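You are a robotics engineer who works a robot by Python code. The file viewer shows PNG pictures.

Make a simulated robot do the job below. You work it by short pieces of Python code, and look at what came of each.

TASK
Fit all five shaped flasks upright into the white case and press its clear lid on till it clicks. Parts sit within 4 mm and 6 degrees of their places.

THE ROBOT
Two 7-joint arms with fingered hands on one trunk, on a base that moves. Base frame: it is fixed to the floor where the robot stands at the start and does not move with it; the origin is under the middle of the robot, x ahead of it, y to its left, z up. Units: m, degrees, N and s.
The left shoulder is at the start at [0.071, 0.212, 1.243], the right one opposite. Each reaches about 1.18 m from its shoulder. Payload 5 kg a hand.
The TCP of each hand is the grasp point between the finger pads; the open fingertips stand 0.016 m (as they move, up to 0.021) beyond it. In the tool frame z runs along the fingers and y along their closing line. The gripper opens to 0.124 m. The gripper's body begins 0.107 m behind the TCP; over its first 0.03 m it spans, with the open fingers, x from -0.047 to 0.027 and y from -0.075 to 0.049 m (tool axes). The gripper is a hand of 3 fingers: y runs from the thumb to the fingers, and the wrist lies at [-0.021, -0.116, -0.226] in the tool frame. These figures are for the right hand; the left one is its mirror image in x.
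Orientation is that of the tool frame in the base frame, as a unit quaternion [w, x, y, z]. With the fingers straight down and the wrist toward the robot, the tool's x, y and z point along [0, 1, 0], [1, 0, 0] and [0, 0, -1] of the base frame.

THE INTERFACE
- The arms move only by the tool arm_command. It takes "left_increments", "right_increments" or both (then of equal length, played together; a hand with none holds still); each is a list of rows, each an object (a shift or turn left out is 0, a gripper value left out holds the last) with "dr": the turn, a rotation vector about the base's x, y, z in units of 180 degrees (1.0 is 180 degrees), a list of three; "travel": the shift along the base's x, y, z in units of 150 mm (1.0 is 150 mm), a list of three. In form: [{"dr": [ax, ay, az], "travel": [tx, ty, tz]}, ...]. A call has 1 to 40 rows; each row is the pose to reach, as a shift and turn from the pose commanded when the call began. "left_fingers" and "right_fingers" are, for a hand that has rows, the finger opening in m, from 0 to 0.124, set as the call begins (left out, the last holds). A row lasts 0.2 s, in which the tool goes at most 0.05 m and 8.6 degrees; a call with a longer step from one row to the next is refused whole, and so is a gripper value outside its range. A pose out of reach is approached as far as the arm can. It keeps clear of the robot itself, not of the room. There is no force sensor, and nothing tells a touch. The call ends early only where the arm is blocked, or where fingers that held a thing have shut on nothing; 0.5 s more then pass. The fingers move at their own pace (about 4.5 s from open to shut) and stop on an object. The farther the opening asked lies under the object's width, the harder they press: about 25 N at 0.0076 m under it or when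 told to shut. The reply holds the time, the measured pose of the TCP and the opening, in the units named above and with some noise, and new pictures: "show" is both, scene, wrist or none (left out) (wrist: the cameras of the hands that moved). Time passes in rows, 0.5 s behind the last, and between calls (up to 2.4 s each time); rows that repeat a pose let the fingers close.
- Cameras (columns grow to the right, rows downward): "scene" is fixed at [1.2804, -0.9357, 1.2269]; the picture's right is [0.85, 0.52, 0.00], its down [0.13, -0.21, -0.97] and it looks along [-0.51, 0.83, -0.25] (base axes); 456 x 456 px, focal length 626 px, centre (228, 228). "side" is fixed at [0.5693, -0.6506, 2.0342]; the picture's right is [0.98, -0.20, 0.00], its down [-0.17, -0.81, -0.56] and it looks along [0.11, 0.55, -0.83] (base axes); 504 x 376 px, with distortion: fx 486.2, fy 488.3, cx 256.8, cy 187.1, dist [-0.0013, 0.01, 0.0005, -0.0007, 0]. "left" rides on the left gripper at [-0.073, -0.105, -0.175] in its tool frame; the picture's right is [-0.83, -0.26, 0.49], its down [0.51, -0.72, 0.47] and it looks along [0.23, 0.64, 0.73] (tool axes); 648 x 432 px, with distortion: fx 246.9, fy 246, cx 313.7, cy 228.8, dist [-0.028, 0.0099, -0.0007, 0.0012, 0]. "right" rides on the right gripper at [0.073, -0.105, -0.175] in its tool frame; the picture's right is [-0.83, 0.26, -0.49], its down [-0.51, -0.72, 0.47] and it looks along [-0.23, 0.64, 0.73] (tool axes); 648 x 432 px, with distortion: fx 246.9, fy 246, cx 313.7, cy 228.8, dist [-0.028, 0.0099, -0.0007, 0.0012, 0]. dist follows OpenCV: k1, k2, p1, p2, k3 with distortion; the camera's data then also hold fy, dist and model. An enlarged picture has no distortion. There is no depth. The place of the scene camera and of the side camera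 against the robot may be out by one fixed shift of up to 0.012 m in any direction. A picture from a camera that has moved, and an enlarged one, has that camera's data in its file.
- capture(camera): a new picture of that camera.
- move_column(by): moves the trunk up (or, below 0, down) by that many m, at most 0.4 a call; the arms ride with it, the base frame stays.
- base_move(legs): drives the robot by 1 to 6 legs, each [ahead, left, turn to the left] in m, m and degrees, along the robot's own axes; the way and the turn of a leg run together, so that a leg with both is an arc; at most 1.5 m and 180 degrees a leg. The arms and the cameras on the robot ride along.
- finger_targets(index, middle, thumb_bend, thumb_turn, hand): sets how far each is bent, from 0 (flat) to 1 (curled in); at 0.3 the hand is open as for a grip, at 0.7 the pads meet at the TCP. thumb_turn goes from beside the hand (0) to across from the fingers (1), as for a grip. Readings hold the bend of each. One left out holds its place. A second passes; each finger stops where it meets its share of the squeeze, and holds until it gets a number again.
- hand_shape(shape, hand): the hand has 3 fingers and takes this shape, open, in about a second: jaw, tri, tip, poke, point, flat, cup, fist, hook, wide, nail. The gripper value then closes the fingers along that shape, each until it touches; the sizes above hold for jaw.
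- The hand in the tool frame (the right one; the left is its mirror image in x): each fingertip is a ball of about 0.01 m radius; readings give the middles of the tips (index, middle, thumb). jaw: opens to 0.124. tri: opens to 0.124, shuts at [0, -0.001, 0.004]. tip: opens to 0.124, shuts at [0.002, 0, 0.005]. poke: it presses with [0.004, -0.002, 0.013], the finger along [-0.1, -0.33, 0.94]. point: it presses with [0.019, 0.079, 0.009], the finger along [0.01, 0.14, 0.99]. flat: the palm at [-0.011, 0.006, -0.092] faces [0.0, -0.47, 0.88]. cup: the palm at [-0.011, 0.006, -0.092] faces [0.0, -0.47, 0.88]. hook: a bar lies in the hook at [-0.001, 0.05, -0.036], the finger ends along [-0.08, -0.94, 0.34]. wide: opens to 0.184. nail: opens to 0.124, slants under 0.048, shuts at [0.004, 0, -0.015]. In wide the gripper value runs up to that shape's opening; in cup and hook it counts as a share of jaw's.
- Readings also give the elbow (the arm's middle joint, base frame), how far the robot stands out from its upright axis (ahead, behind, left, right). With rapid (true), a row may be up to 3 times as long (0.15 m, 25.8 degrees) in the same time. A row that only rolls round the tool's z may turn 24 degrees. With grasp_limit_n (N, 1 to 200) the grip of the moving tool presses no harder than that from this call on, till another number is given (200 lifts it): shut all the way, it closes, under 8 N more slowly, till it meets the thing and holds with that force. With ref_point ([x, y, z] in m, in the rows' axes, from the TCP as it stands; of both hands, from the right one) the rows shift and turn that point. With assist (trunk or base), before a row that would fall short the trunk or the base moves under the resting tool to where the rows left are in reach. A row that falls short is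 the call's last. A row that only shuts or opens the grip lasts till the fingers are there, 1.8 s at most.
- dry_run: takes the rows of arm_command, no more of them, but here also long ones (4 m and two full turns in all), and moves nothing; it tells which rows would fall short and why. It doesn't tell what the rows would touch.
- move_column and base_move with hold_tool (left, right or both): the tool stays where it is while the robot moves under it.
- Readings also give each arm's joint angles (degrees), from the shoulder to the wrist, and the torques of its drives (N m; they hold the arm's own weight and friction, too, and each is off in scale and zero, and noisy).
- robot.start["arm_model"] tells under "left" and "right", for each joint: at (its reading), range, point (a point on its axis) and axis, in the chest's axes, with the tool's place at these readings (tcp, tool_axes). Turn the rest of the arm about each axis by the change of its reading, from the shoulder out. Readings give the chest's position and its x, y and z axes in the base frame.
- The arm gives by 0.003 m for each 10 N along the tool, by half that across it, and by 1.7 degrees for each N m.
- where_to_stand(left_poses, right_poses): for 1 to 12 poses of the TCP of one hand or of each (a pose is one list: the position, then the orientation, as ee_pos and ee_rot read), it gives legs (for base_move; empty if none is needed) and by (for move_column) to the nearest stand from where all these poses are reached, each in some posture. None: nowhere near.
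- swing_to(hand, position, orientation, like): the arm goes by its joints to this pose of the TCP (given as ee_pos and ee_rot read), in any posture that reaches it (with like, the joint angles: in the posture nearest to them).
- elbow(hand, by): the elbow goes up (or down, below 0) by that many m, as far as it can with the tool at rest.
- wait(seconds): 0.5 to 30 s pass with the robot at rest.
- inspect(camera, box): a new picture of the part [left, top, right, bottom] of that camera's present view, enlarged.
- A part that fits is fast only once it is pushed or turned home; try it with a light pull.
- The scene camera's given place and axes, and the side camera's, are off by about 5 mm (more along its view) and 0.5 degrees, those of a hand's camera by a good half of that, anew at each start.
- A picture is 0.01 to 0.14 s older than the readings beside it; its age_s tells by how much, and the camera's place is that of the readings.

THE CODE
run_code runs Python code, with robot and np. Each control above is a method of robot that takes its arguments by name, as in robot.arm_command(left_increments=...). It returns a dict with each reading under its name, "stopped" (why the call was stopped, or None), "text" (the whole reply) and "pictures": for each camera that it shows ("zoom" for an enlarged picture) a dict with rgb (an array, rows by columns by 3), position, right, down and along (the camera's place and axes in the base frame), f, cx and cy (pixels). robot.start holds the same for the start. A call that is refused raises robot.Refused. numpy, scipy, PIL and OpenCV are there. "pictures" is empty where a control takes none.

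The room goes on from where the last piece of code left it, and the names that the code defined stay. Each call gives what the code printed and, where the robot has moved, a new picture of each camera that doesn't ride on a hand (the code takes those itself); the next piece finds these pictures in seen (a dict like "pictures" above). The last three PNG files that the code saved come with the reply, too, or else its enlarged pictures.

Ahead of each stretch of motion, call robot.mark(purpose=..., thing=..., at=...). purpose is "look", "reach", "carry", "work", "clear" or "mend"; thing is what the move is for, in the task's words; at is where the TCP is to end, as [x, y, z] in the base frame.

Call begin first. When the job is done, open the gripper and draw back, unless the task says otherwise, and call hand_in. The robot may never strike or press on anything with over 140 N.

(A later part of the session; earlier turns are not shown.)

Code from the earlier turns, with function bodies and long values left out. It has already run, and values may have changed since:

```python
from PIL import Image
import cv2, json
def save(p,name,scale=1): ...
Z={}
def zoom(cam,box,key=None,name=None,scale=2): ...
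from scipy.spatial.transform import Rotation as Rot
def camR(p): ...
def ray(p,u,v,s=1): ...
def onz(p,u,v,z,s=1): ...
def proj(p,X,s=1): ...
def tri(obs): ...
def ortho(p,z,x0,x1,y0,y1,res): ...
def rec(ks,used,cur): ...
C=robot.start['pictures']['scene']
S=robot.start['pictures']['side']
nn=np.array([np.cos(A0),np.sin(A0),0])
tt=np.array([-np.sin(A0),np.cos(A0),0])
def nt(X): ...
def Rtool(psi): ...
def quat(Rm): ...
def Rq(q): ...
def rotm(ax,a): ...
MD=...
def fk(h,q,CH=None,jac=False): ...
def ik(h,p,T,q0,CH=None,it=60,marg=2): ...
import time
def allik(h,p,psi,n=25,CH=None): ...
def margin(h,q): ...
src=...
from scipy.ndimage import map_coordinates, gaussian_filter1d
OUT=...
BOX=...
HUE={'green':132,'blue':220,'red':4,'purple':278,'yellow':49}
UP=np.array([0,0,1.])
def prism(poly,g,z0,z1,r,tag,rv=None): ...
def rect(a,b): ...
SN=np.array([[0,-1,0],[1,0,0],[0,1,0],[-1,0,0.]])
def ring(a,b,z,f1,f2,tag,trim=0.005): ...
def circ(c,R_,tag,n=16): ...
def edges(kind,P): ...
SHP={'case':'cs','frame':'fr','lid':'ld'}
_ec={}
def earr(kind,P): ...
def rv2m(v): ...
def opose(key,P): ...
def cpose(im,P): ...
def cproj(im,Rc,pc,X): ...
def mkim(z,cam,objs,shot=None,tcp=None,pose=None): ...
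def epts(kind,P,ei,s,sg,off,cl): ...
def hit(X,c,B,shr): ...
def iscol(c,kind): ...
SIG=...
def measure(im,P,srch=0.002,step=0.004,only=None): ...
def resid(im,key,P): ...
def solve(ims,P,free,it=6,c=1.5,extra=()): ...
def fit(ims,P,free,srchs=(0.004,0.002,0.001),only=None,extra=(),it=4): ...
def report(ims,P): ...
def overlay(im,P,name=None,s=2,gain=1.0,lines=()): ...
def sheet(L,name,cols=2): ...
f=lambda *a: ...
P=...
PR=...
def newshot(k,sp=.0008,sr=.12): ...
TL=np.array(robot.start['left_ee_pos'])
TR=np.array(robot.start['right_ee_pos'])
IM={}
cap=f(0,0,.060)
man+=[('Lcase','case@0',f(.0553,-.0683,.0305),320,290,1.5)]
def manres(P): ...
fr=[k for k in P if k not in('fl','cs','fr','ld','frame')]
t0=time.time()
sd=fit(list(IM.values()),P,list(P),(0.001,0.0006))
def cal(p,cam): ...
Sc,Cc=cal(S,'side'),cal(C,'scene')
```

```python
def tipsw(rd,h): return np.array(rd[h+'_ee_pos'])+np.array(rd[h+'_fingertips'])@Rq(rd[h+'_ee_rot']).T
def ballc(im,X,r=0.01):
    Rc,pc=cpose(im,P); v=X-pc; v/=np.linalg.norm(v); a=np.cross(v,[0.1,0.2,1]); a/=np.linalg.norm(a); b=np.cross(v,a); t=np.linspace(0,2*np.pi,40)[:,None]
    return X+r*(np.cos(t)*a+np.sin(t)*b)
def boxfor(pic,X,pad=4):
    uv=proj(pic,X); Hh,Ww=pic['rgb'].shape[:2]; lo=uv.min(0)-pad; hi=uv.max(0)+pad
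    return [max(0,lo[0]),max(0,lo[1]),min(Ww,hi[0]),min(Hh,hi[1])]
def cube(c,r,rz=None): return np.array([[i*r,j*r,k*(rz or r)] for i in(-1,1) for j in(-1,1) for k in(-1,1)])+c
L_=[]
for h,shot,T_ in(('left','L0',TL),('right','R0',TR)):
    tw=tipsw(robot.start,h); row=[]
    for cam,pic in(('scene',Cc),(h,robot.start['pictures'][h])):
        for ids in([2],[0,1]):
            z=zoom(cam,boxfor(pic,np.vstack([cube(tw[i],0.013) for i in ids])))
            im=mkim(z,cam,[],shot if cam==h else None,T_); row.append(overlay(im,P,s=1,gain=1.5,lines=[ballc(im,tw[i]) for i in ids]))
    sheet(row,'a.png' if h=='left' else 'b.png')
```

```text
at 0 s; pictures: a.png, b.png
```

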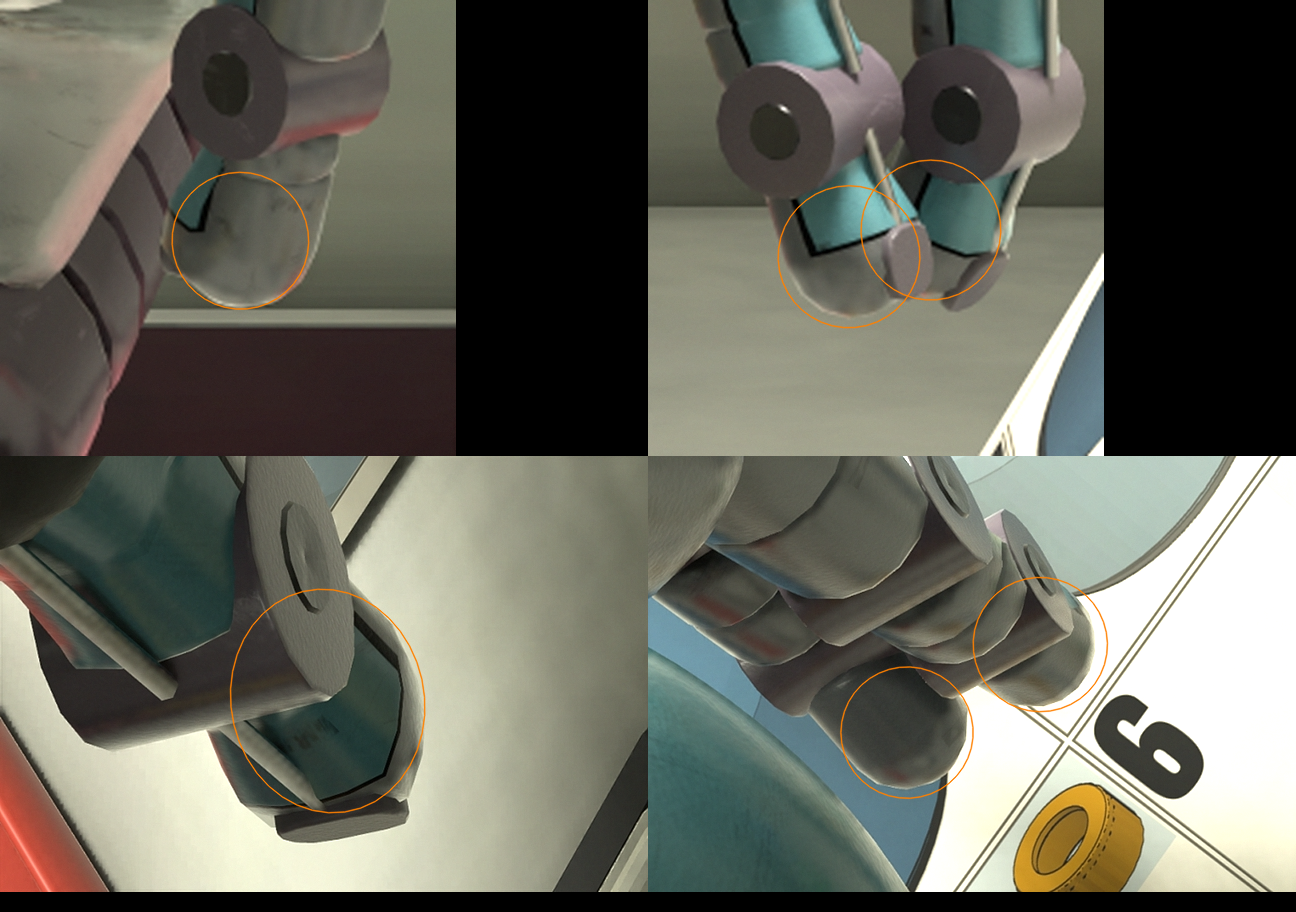

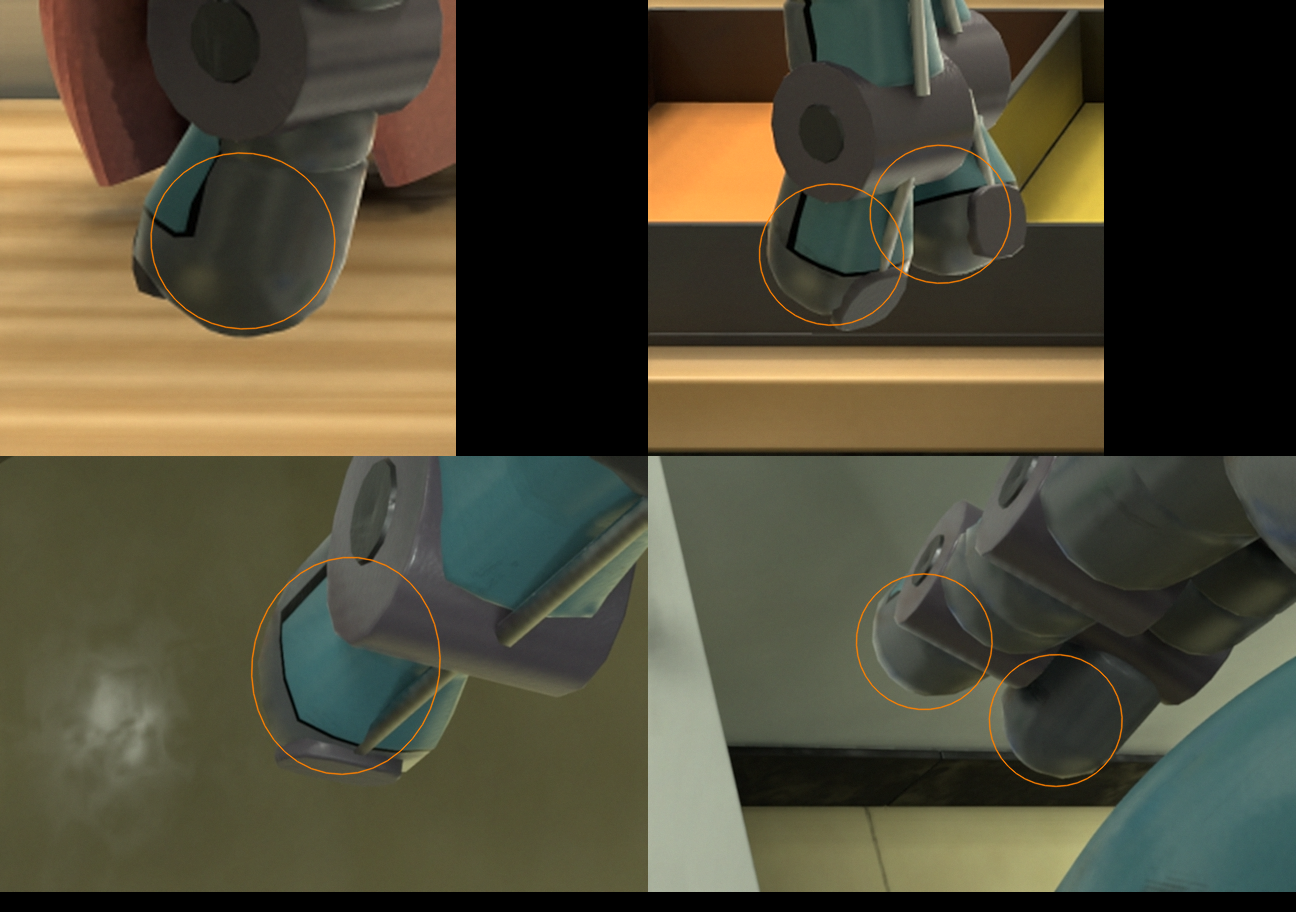

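```python
PR['z0']=(f(0.8),f(0.0007))
CMD={'left':[(TL+fk('left',MD['left']['at'])[0])/2,Rtool(0)],'right':[(TR+fk('right',MD['right']['at'])[0])/2,Rtool(0)]}
PSI={'left':0.,'right':0.}; RD=[robot.start]; OFFS={'left':[TL-CMD['left'][0]],'right':[TR-CMD['right'][0]]}
def m2rv(M): return np.degrees(Rot.from_matrix(M).as_rotvec())
def note(r,hs=('left','right')):
    RD.append(r)
    for h in('left','right'):
        if h+'_ee_pos' in r: OFFS[h].append(np.array(r[h+'_ee_pos'])-CMD[h][0])
    print('t',r.get('clock'),'stopped',r['stopped'],'chest',r.get('chest position'))
    for h in hs:
        print(h,'cmd',CMD[h][0],'err mm',np.round(OFFS[h][-1]*1000,1),'rot',np.round(m2rv(Rq(r[h+'_ee_rot'])@CMD[h][1].T),2),'gap',r[h+'_finger_gap'],'\n  q',r[h+'_joint angles'],'el',r[h+'_elbow'],'\n  tq',r[h+'_joint torques'],'tips',r[h+'_fingertips'])
    ex=[k for k in r if k not in robot.start]
    if ex: print({k:r[k] for k in ex})
    return r
def plan(h,wps,v=0.04,w=8.0,acc=0.012,blend=0.06,vend=None):
    W=np.array([[*CMD[h][0],PSI[h]]]+[list(x) for x in wps],float); sc=np.array([1,1,1,v/w]); W=W*sc; pts=[W[0]]
    for i in range(1,len(W)-1):
        a,b=W[i-1]-W[i],W[i+1]-W[i]; la,lb=np.linalg.norm(a),np.linalg.norm(b)
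        A=W[i]+a*min(blend/la,.5); B=W[i]+b*min(blend/lb,.5)
        pts+=[(1-t)**2*A+2*t*(1-t)*W[i]+t*t*B for t in np.linspace(0,1,15)]
    pts=np.array(pts+[W[-1]]); d=np.diff(pts,axis=0); s=np.r_[0,np.cumsum(np.maximum(np.linalg.norm(d[:,:3],axis=1),np.abs(d[:,3]))+1e-12)]
    n=1
    while True:
        k=np.arange(n); st=np.minimum(v,np.minimum(acc*(k+.7),(vend or acc)*(n-k-.3)))
        if st.sum()>=s[-1]: break
        n+=1
    ss=np.cumsum(st)*s[-1]/st.sum()
    return np.array([np.interp(ss,s,pts[:,i]) for i in range(4)]).T/sc
TILT={'left':np.zeros(2),'right':np.zeros(2)}
def mkrows(h,tr,tilt=None):
    tilt=TILT[h] if tilt is None else np.array(tilt,float); rows=[]
    for i,x in enumerate(tr):
        tl=TILT[h]+(tilt-TILT[h])*(i+1)/len(tr); Rm=rv2m([*tl,0])@Rtool(x[3])
        rows.append({'travel':[float(a) for a in (x[:3]-CMD[h][0])/.15],'dr':[float(a) for a in m2rv(Rm@CMD[h][1].T)/180]})
    return rows,Rm,tilt
def run(h,tr,fingers=None,tilt=None,**kw):
    assert len(tr)<=40,len(tr)
    rows,Rm,tilt=mkrows(h,tr,tilt); a={h+'_increments':rows}
    if fingers is not None: a[h+'_fingers']=fingers
    r=robot.arm_command(**a,**kw); CMD[h]=[np.array(tr[-1][:3]),Rm]; PSI[h]=float(tr[-1][3]); TILT[h]=tilt
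    return note(r,(h,))
def dry(h,tr,tilt=None): return robot.dry_run(**{h+'_increments':mkrows(h,tr,tilt)[0]})['text']
def W_(n,t,z): return n*nn+t*tt+UP*z
CAPT={'right':f(-.0035,.001,0),'left':f(.0035,.001,0)}
def over(h,key,psi,z): return np.r_[(f(*P[key][:2],0)-Rtool(psi)@CAPT[h])[:2],z]
py=over('left','yellow@0',25,0.92)
robot.mark(purpose='reach',thing='yellow flask',at=py.tolist())
r=note(robot.elbow(hand='left',by=0.25))
tr=plan('left',[(*W_(.60,.125,.975),15),(*(py+UP*.02-nn*.02),25),(*py,25)],blend=.07); print(len(tr),dry('left',tr))
```

```text
t 2.4 stopped None chest [0.054, 0.0001, 1.2536]
left cmd [0.5402 0.2644 0.9763] err mm [ 0.9  0.3 -0.4] rot [0.16 0.   0.08] gap 0.1237 
  q [76.8, 74.9, -54.2, 142.8, 48.2, -79.7, 65.7] el [0.2032, 0.6652, 1.164] 
  tq [19.51, 21.82, 15.4, 1.77, -0.88, 0.7, 0.1] tips [[-0.0087, 0.0715, 0.0039], [0.0163, 0.0709, 0.0041], [-0.0001, -0.0718, 0.0025]]
right cmd [ 0.5894 -0.2732  1.0375] err mm [ 0.2  0.6 -0.2] rot [-0.16  0.   -0.08] gap 0.1236 
  q [65.1, 61.6, -27.1, 136.1, -127.3, 94.6, -128.2] el [0.2459, -0.6247, 1.0746] 
  tq [25.42, 17.16, 14.37, 0.85, -1.12, -1.14, -0.15] tips [[0.0086, 0.0707, 0.0041], [-0.0159, 0.0724, 0.0053], [0.0, -0.0721, 0.0017]]
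12 left hand would fall short: row 3, 4, 5, 6 (row 3: joint 4 at its end (1 is at the shoulder); short by 0.032 m and 3.0 degrees; another posture of the arm reaches the last pose; with assist the robot looks for a place from which the rows are in reach)
left fingertips at the last pose, as now bent (base frame): [[0.651, 0.543, 0.916], [0.64, 0.566, 0.915], [0.517, 0.491, 0.918]]
at 2 s; pictures: scene, side
```

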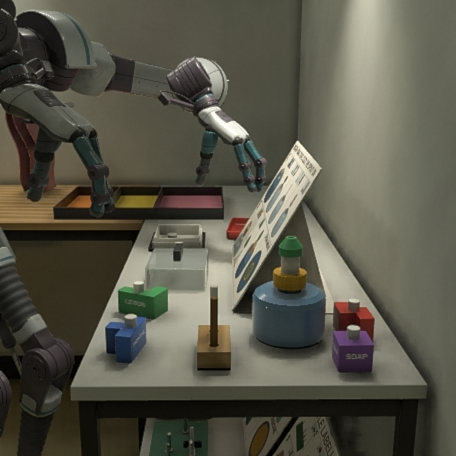

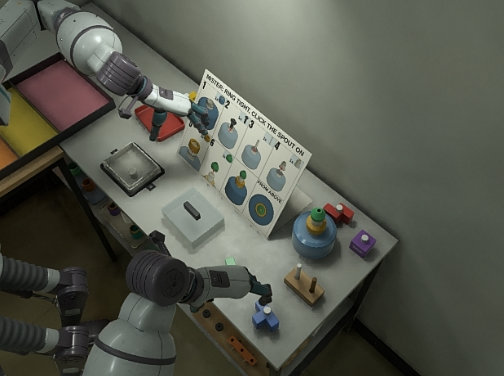

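```python
def handsph(h,gap,held=None):
    g=gap/2+.01; k=(g-.01)/.062
    Sp=[(0.008,g,.004,.012),(-.016,g,.004,.012),(0,-g,.003,.013),(0.012,.02+.05*k,-.018,.016),(-.018,.02+.05*k,-.018,.016),(0,-.025-.04*k,-.018,.018),(0.014,.035+.03*k,-.042,.018),(-.02,.035+.03*k,-.042,.018),(0,-.04-.015*k,-.055,.02),
        (0.01,.035,-.09,.018),(-.02,.035,-.09,.018),(0,-.045,-.09,.022),(-.01,0,-.12,.038),(-.01,-.04,-.14,.04),(-.02,-.075,-.17,.052),(-.021,-.116,-.226,.06),(.073,-.108,-.18,.025),(.04,-.09,-.17,.02)]
    if held: Sp+=[(x,y,.04,.028) for x in(-.02,.02) for y in(-.02,.02)]
    Sp=np.array(Sp)
    if h=='left': Sp[:,0]*=-1
    return Sp
def dcyl(X,c,r,z): return np.hypot(np.maximum(0,np.hypot(X[:,0]-c[0],X[:,1]-c[1])-r),np.maximum(0,X[:,2]-z))
def clear(h,tr,gap,held=None):
    Sp=handsph(h,gap,held); out={}
    tr=np.array([np.interp(np.arange(0,len(tr)+.01,.25),np.arange(len(tr)+1),np.r_[a,c]) for a,c in zip([*CMD[h][0],PSI[h]],np.array(tr).T)]).T
    for i,x in enumerate(tr):
        X=Sp[:,:3]@Rtool(x[3]).T+x[:3]; X=np.c_[X@nn,X@tt,X[:,2]]
        a,b=f(.603,.80),f(.766,1.066); s=np.clip((X[:,[0,2]]-a)@(b-a)/((b-a)@(b-a)),0,1); dt=np.maximum(0,np.maximum(X[:,1]-0.0,-.428-X[:,1]))
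        D={'poster':np.hypot(np.linalg.norm(X[:,[0,2]]-a-s[:,None]*(b-a),axis=1),dt),'wall':.90-X[:,0],
           'prop':np.hypot(np.hypot(np.maximum(0,np.abs(X[:,0]-.77)-.03),np.maximum(0,X[:,2]-1.0)),np.maximum(0,np.maximum(X[:,1],-.44-X[:,1]))),
           'mister':np.minimum(dcyl(X,(.695,-.5136),.062,.895),dcyl(X,(.695,-.5136),.027,.97)),'pegs':np.minimum(dcyl(X,(.571,-.618),.008,.915),dcyl(X,(.571,-.567),.008,.915)),'lid':np.minimum(dcyl(X,(.496,-.226),.093,.847),dcyl(X,(.496,-.226),.031,.871))}
        for k,d in D.items():
            d=d-Sp[:,3]; j=d.argmin()
            if k not in out or d[j]<out[k][0]: out[k]=(round(float(d[j]),3),i/4,int(j))
    return {k:v for k,v in out.items() if v[0]<.08}
IM['Syel']=mkim(zoom('side',boxfor(Sc,cube(f(.585,.52,.83),.05))),'side',['yellow@0'])
sd=fit(list(IM.values()),P,list(P),(0.001,0.0006)); print({k:P[k] for k in P if '@' in k},P['z0'])
py=over('left','yellow@0',25,0.92)
tr=plan('left',[(*W_(.615,.03,.975),-5),(*W_(.66,.12,.965),5),(*(py+UP*.02-nn*.02),25),(*py,25)],blend=.07); print(len(tr),dry('left',tr),clear('left',tr,.124))
overlay(IM['Syel'],P,'a.png')
```

```text
{'blue@0': array([ 0.6855, -0.2492, 20.7682]), 'green@0': array([ 0.5962, -0.1213,  6.1052]), 'red@0': array([ 0.9522,  0.0007, 34.9261]), 'purple@0': array([ 0.9916, -0.1063, 33.4554]), 'yellow@0': array([ 0.5826,  0.5248, 32.4582]), 'case@0': array([ 0.3769,  0.2998, 32.7606]), 'lid@0': array([ 0.5402,  0.0759, 30.4647])} [0.8]
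11 every row is in reach
left fingertips at the last pose, as now bent (base frame): [[0.651, 0.543, 0.916], [0.64, 0.566, 0.915], [0.517, 0.491, 0.918]] {'poster': (0.005, 4.25, 1), 'wall': (0.04, 11.0, 4), 'prop': (0.036, 4.5, 4)}
at 2 s; pictures: scene, side, a.png
```

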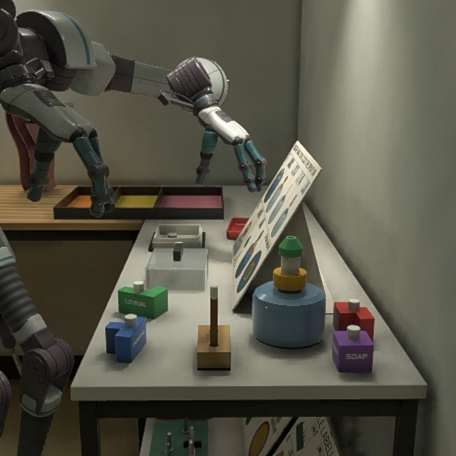

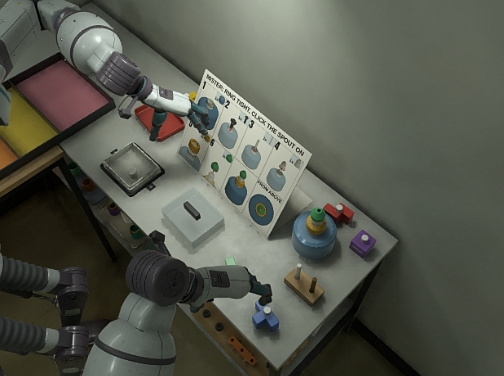

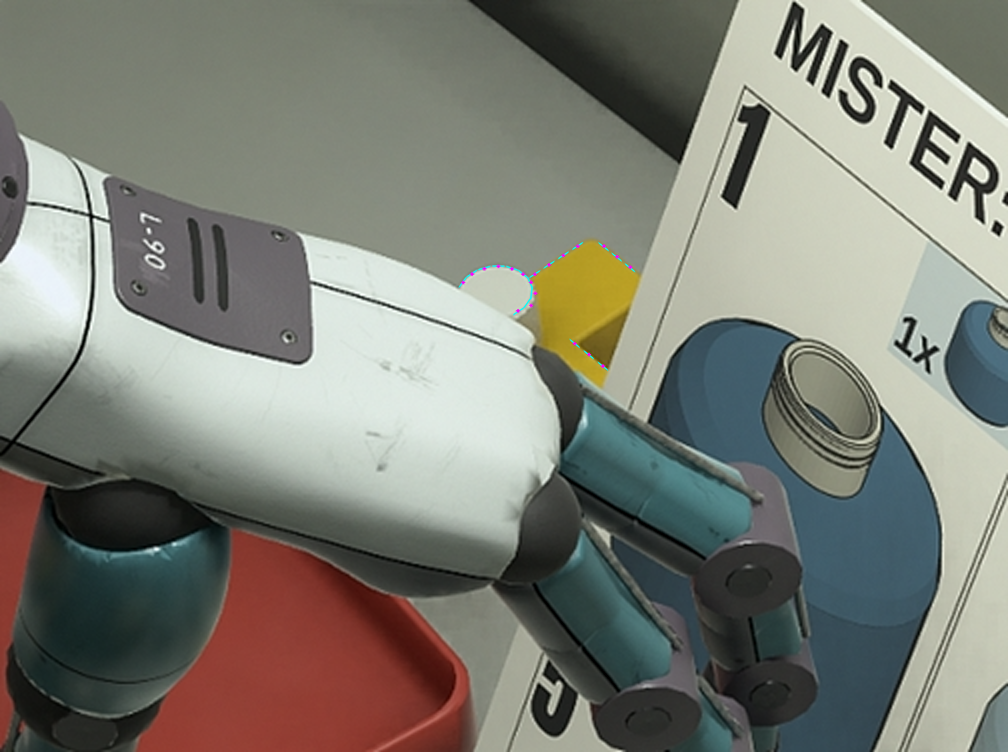

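```python
for wp in ([(*W_(.61,.03,1.02),-5),(*W_(.64,.125,1.01),0)],[(*W_(.60,.03,1.02),-10),(*W_(.63,.125,1.01),-3)],[(*W_(.605,.04,1.035),-6),(*W_(.64,.13,1.02),0)]):
    tr=plan('left',wp+[(*(py+UP*.03-nn*.02),25),(*py,25)],blend=.07); print(len(tr),dry('left',tr)[:150],clear('left',tr,.115))
```

```text
12 every row is in reach
left fingertips at the last pose, as now bent (base frame): [[0.651, 0.543, 0.916], [0.64, 0.566, 0.915], [0.517, 0.491, 0.918]] {'poster': (0.027, 0.25, 1), 'wall': (0.044, 12.0, 4), 'prop': (0.051, 4.5, 1)}
13 every row is in reach
left fingertips at the last pose, as now bent (base frame): [[0.651, 0.543, 0.916], [0.64, 0.566, 0.915], [0.517, 0.491, 0.918]] {'poster': (0.027, 0.0, 1), 'wall': (0.044, 13.0, 4), 'prop': (0.061, 1.5, 4)}
13 every row is in reach
left fingertips at the last pose, as now bent (base frame): [[0.651, 0.543, 0.916], [0.64, 0.566, 0.915], [0.517, 0.491, 0.918]] {'poster': (0.027, 0.0, 1), 'wall': (0.044, 13.0, 4), 'prop': (0.059, 4.5, 1)}
at 2 s; pictures: scene, side
```

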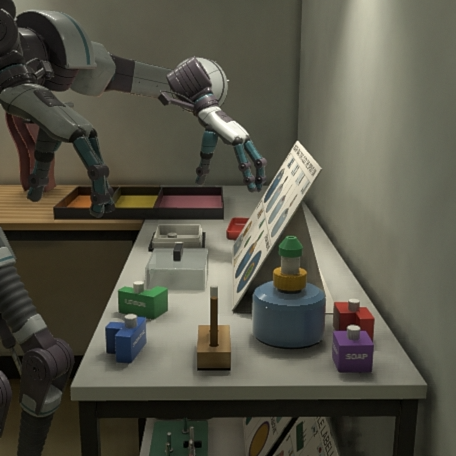

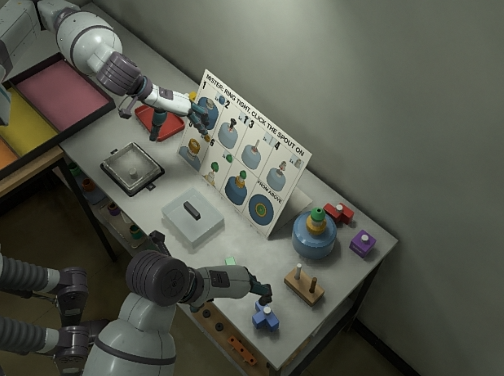

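```python
tr=plan('left',[(*W_(.60,.03,1.02),-10),(*W_(.63,.125,1.01),-3),(*(py+UP*.03-nn*.02),25),(*py,25)],blend=.07,v=0.035)
r=run('left',tr,fingers=0.04)
NS=[0]
def objpts(key,P,m=0.006):
    Ro,to=opose(key,P); A,B,_,_,_=earr(key.split('@')[0],P); X=np.vstack([A,B])@Ro.T+to
    return np.vstack([X+d for d in np.r_[np.eye(3),-np.eye(3)]*m])
def shoot(cam,views,objs,shot=None,m=0.006):
    pic=robot.capture(camera=cam)['pictures'][cam]; hand=cam in('left','right'); out=[]
    if hand and shot is None: NS[0]+=1; shot=newshot('%s%d'%(cam[0].upper(),NS[0]))
    pc_=pic if hand else cal(pic,cam)
    for vw in views:
        X=np.vstack([objpts(k,P,m) for k in vw]) if isinstance(vw,list) else vw
        b=boxfor(pc_,X,2)
        if b[2]-b[0]<12 or b[3]-b[1]<12: print('out of view',cam,vw); continue
        out.append(mkim(zoom(cam,b),cam,objs,shot,CMD[cam][0].copy() if hand else None))
    Z['last_'+cam]=pic
    return out
ims=shoot('left',[['yellow@0'],['case@0','frame'],['lid@0']],['yellow@0','case@0','frame','lid@0'])
for im in ims: measure(im,P,.003)
report(ims,P); save(Z['last_left'],'a.png',1.5); sheet([overlay(im,P,s=1) for im in ims],'b.png')
```

```text
t 5.4 stopped None chest [0.0544, 0.0002, 1.2531]
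left cmd [0.5831 0.5212 0.92  ] err mm [ 0.2 -0.1  0. ] rot [-0.13  0.22  0.  ] gap 0.0397 
  q [71.9, 92.8, -59.8, 124.0, 47.7, -60.3, 71.0] el [0.0884, 0.6891, 1.2509] 
  tq [16.58, 32.75, 18.08, 1.1, -0.88, 0.74, 0.19] tips [[-0.0083, 0.0301, 0.0052], [0.0151, 0.0304, 0.004], [0.0, -0.0313, 0.0044]]
{"left joints allow a turn about the tool's z of": [220.0, -110.0]}
out of view left ['case@0', 'frame']
left L1 {'yellow@0': (49, 0.67)}
left L1 {'yellow@0': (62, 0.79)}
at 5 s; pictures: scene, side, a.png, b.png
```

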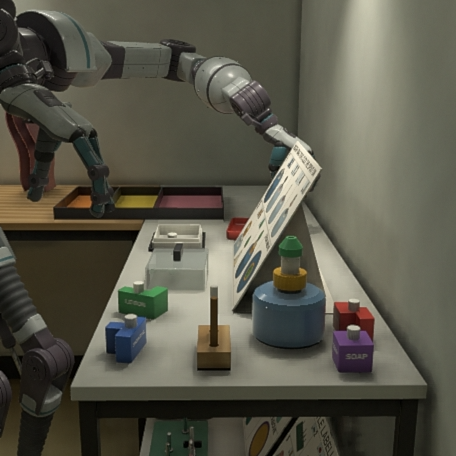

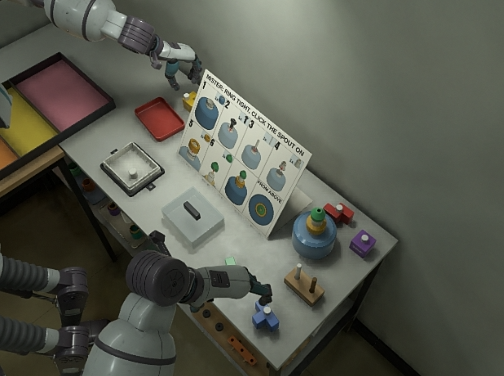

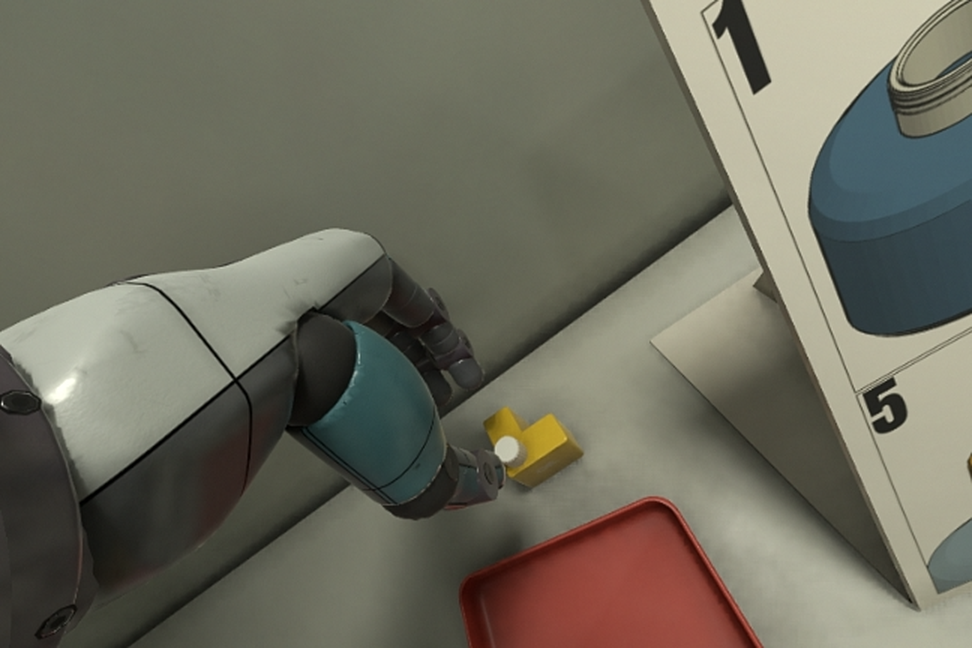

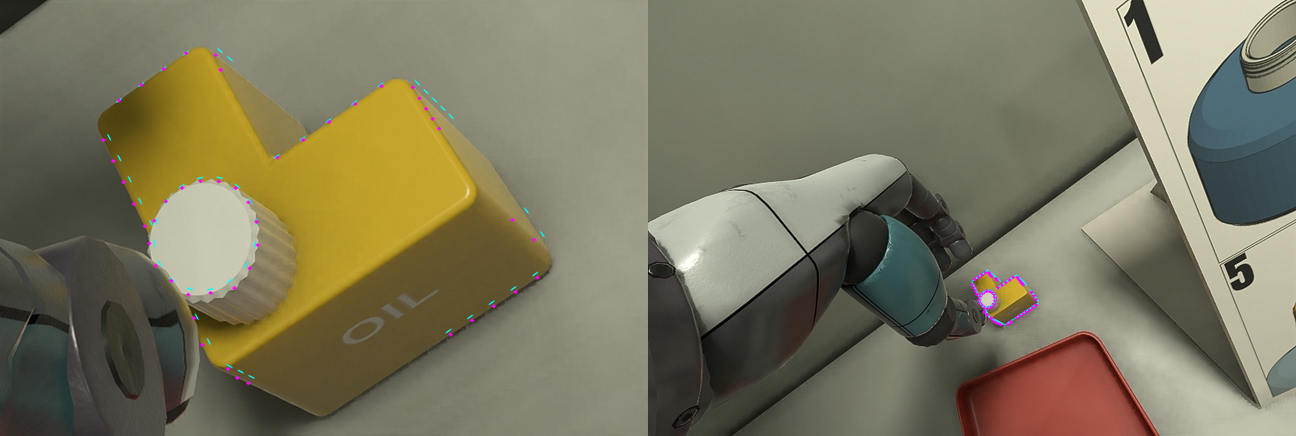

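```python
def iscol(c,kind):
    h=cv2.cvtColor((np.array(c,'float32')/255).reshape(1,1,3),cv2.COLOR_RGB2HSV)[0,0]
    return abs((h[0]-HUE[kind]+180)%360-180)<24 and h[1]>(0.33 if kind=='yellow' else 0.22)
ALL=list(IM.values())+[ims[0]]
fit([ims[0]],P,['L1'],(.003,.001))
sd=fit(ALL,P,list(P),(0.0007,)); print(P['yellow@0'],P['L1'],P['m_left'])
pg=over('right','green@0',100,0.97)
q,ok,Pj=ik('right',pg,Rtool(100),[95,55,-75,112,100,-60,-50]); print(q,ok,Pj[3])
robot.mark(purpose='reach',thing='green flask',at=over('right','green@0',100,0.861).tolist())
try:
    r=robot.swing_to(hand='right',position=pg.tolist(),orientation=quat(Rtool(100)),like=[float(x) for x in q])
    CMD['right']=[pg.copy(),Rtool(100)]; PSI['right']=100.; OFFS['right']=[]; note(r)
except robot.Refused as e: print('refused',e)
```

```text
[ 0.5818  0.5243 32.5207] [ 0.0003 -0.0001 -0.0006  0.0155 -0.0231 -0.01  ] [ 0.0013 -0.0004  0.0024  0.0212 -0.178  -0.0694]
[ 98.9913  54.7476 -73.9061 113.4973 107.3669 -68.6481 -46.9348] True [ 0.3635 -0.5828  1.1604]
t 12.3 stopped None chest [0.0523, -0.0003, 1.2517]
left cmd [0.5831 0.5212 0.92  ] err mm [-0.1 -0.1  0. ] rot [0.06 0.1  0.  ] gap 0.0397 
  q [71.8, 92.9, -59.8, 124.1, 47.5, -60.3, 71.2] el [0.0884, 0.6891, 1.2509] 
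  tq [16.49, 32.79, 18.98, 0.68, -0.78, 0.45, 0.14] tips [[-0.0083, 0.0301, 0.0052], [0.0151, 0.0304, 0.004], [0.0, -0.0313, 0.0044]]
right cmd [ 0.5926 -0.1231  0.97  ] err mm [ 0.3  0.6 -0.4] rot [ 0.02 -0.23 -0.13] gap 0.1237 
  q [95.5, 54.2, -69.5, 113.7, 105.6, -70.6, -46.1] el [0.3605, -0.5826, 1.1411] 
  tq [35.87, 6.92, 18.6, 1.46, 0.88, 0.71, -0.15] tips [[0.0086, 0.0707, 0.0041], [-0.0159, 0.0724, 0.0053], [0.0, -0.0721, 0.0017]]
at 12 s; pictures: scene, side
```

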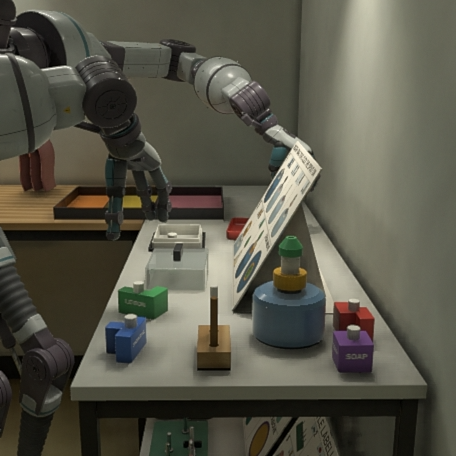

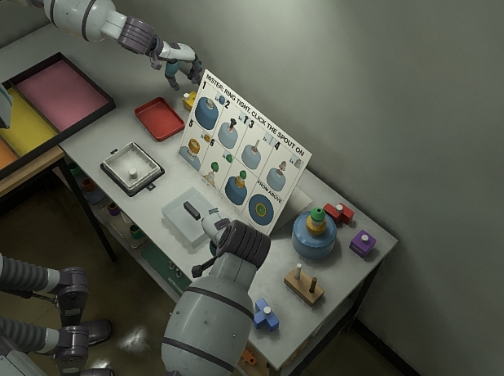

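```python
ims=shoot('right',[['green@0'],['case@0','frame'],['lid@0']],['green@0','case@0','frame','lid@0'])
sh=ims[0]['shot']
for im in ims: measure(im,P,.003)
report(ims,P)
fit(ims[:1],P,[sh],(.003,.001)); fit(ims,P,[sh],(.002,.001))
report(ims,P); print(P[sh]); save(Z['last_right'],'a.png',1.5); sheet([overlay(im,P,s=1) for im in ims],'b.png')
```

```text
right R2 {'green@0': (78, 0.88)}
right R2 {'case@0': (184, 1.68), 'frame': (58, 1.67)}
right R2 {'lid@0': (157, 1.26)}
right R2 {'green@0': (73, 0.1)}
right R2 {'case@0': (183, 0.05), 'frame': (58, 0.15)}
right R2 {'lid@0': (139, 0.13)}
[ 0.0008  0.0006  0.0008  0.0682  0.0843 -0.0401]
at 12 s; pictures: a.png, b.png
```

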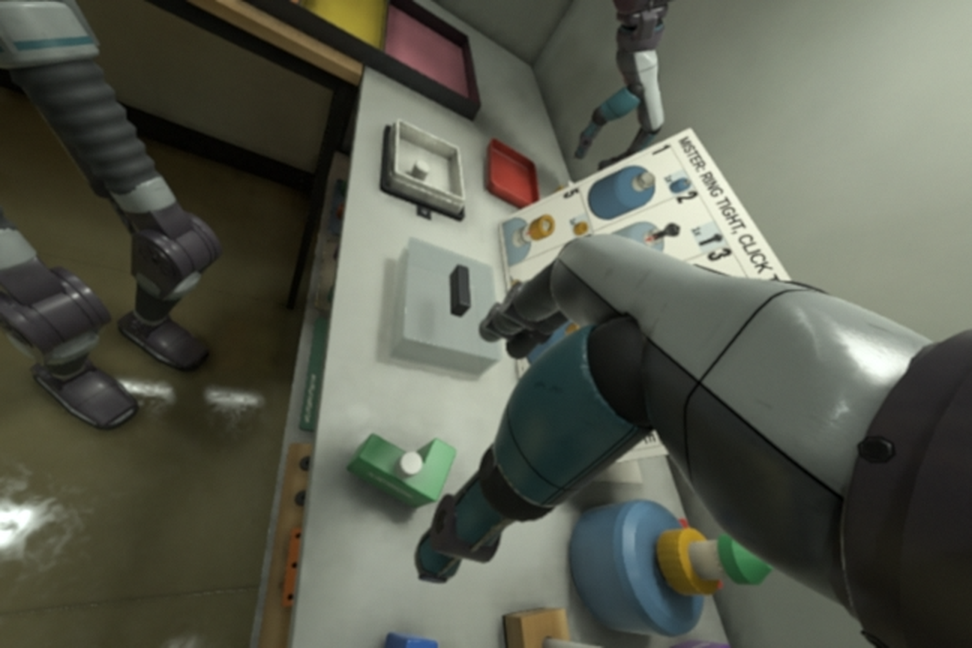

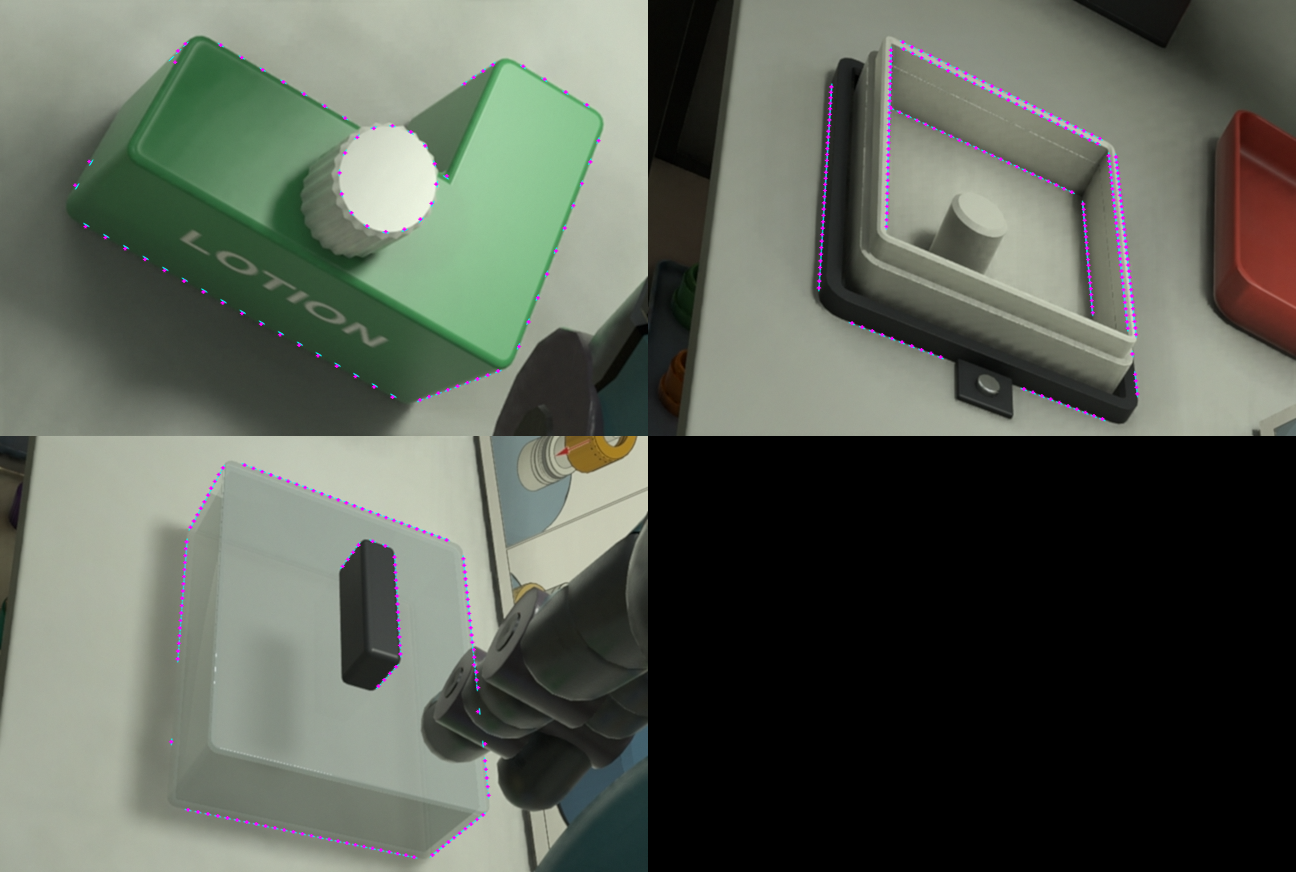

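```python
ALL+=ims
sd=fit(ALL,P,list(P),(0.0007,)); print({k:P[k] for k in P if k[0] in 'RLmz' or '@' in k}, sd['m_right'])
pg=over('right','green@0',100,0.8612); print(pg)
tr=plan('right',[(*pg,100)],v=0.009,acc=.005,vend=0.002); print(len(tr))
r=run('right',tr,fingers=0.034)
def showtips(h,key,name='a.png',cams=('scene',)):
    tw=CMD[h][0]+np.array(RD[-1][h+'_fingertips'])@CMD[h][1].T; L=[]
    for cam in (h,)+tuple(cams):
        L+=shoot(cam,[[key]],[key],m=.012)
    for im in L: measure(im,P,.003)
    sheet([overlay(im,P,s=1.5,gain=1.2,lines=[ballc(im,t) for t in tw]) for im in L],name); return L
ims=showtips('right','green@0'); report(ims,P)
```

```text
{'z0': array([0.8]), 'm_scene': array([ 0.0013, -0.0019,  0.0001, -0.1646,  0.0372, -0.3324]), 'm_side': array([-0.0003,  0.0025, -0.0031, -0.1018,  0.2743,  0.0458]), 'm_left': array([ 0.0017, -0.0005,  0.0021,  0.0295, -0.1816, -0.0669]), 'm_right': array([-0.0001,  0.0005, -0.0029,  0.1009, -0.1638,  0.1463]), 'L0': array([-0.    , -0.    ,  0.0003,  0.0458, -0.0241,  0.0618]), 'R0': array([-0.0003,  0.0002, -0.0001,  0.04  ,  0.0217,  0.0312]), 'blue@0': array([ 0.6852, -0.2499, 20.8067]), 'green@0': array([ 0.5957, -0.122 ,  6.1587]), 'red@0': array([ 0.9518,  0.0001, 34.9301]), 'purple@0': array([ 0.9913, -0.1068, 33.4581]), 'yellow@0': array([ 0.5817,  0.5239, 32.4834]), 'case@0': array([ 0.3764,  0.2988, 32.8076]), 'lid@0': array([ 0.5397,  0.075 , 30.5077]), 'L1': array([ 0.0003, -0.0002, -0.0006,  0.02  , -0.0197, -0.004 ]), 'R2': array([ 0.0001,  0.0001,  0.0003,  0.037 ,  0.0545, -0.0179])} [0.0008 0.0008 0.0009 0.0888 0.0919 0.0993]
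[ 0.5925 -0.1236  0.8612]
15
t 15.7 stopped None chest [0.0534, 0.0002, 1.2517]
right cmd [ 0.5925 -0.1236  0.8612] err mm [-0.2  0.7  0.4] rot [ 0.02 -0.23 -0.13] gap 0.0337 
  q [88.6, 53.4, -73.7, 110.7, 100.2, -64.1, -51.7] el [0.3504, -0.5766, 1.1027] 
  tq [35.66, 7.86, 18.13, 3.19, 0.81, 0.71, -0.22] tips [[0.0087, 0.0272, 0.0056], [-0.0154, 0.027, 0.0047], [0.0001, -0.0275, 0.0036]]
{"right joints allow a turn about the tool's z of": [180.0, -150.0]}
right R3 {'green@0': (37, 0.53)}
scene None {'green@0': (71, 0.17)}
at 16 s; pictures: scene, side, a.png
```

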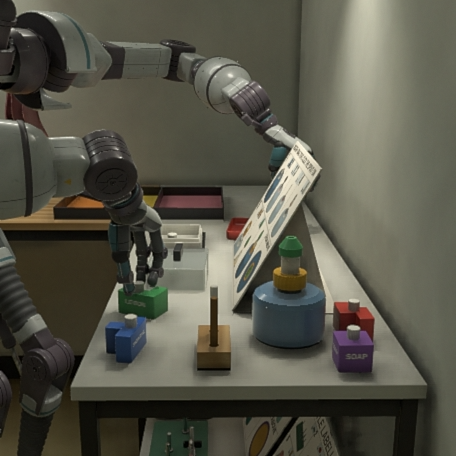

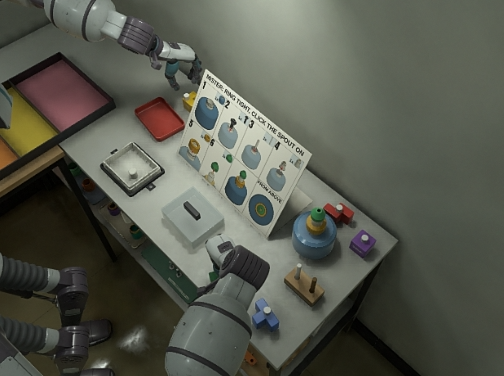

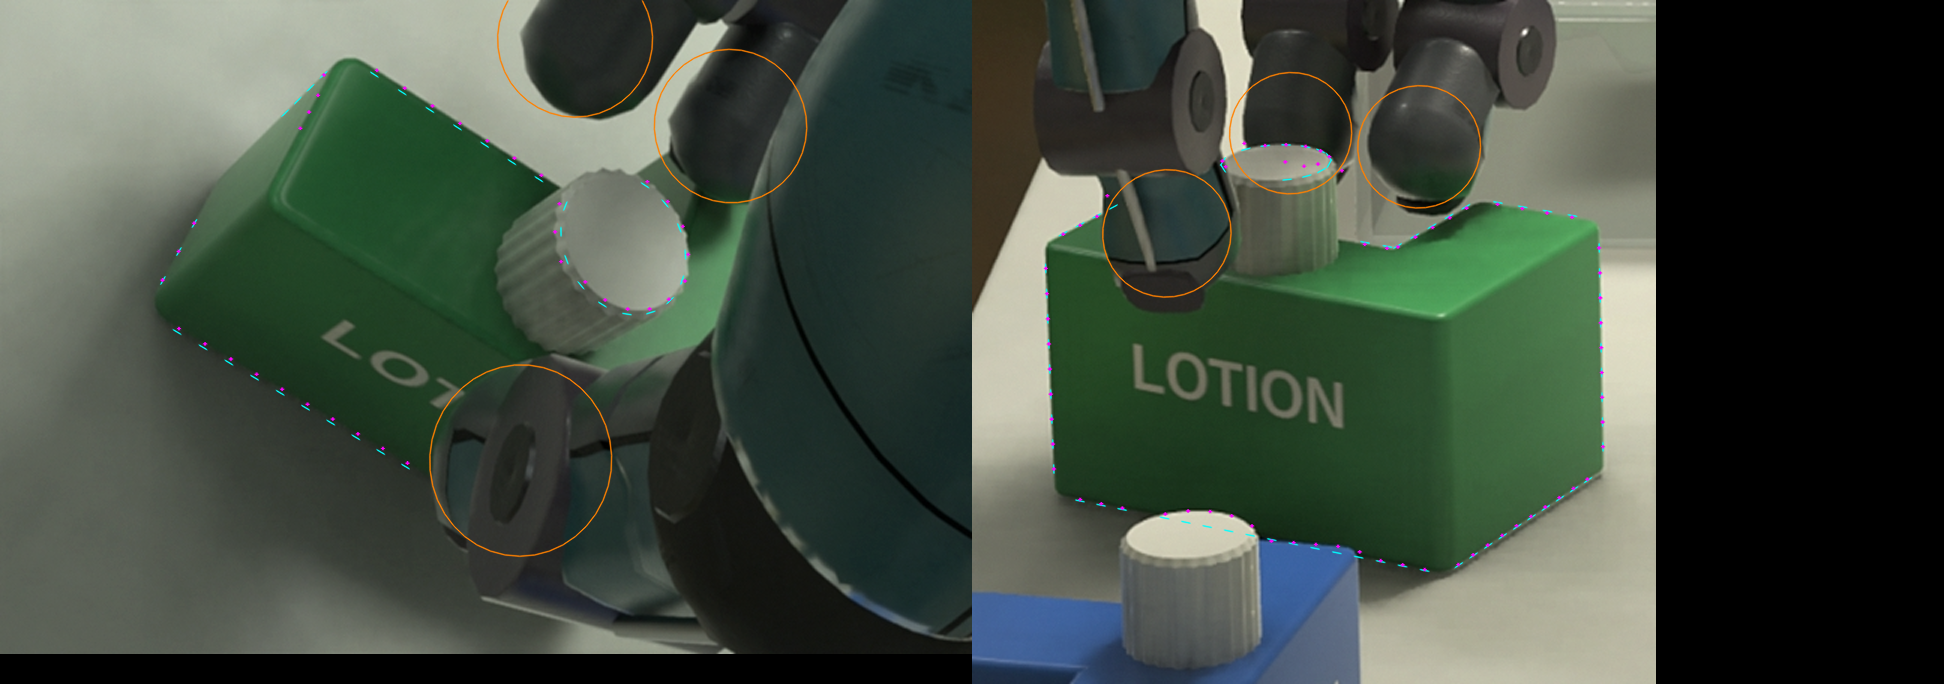

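```python
def hold(h,n=1): return np.array([[*CMD[h][0],PSI[h]]]*n)
r=run('right',hold('right',1),fingers=0.0,grasp_limit_n=14)
ims=showtips('right','green@0'); report(ims,P)
```

```text
t 17.5 stopped None chest [0.0533, 0.0002, 1.2517]
right cmd [ 0.5925 -0.1236  0.8612] err mm [-0.3  0.6  0.7] rot [ 0.02 -0.23 -0.13] gap 0.0065 
  q [88.6, 53.4, -73.6, 110.7, 100.2, -64.1, -51.7] el [0.3504, -0.5766, 1.1027] 
  tq [35.02, 8.61, 17.94, 3.29, 0.87, 0.62, -0.29] tips [[0.0077, 0.0118, 0.0063], [-0.0157, 0.0117, 0.0045], [-0.001, -0.018, 0.0037]]
{"right joints allow a turn about the tool's z of": [180.0, -150.0]}
right R4 {'green@0': (39, 1.28)}
scene None {'green@0': (69, 1.78)}
at 18 s; pictures: scene, side, a.png
```

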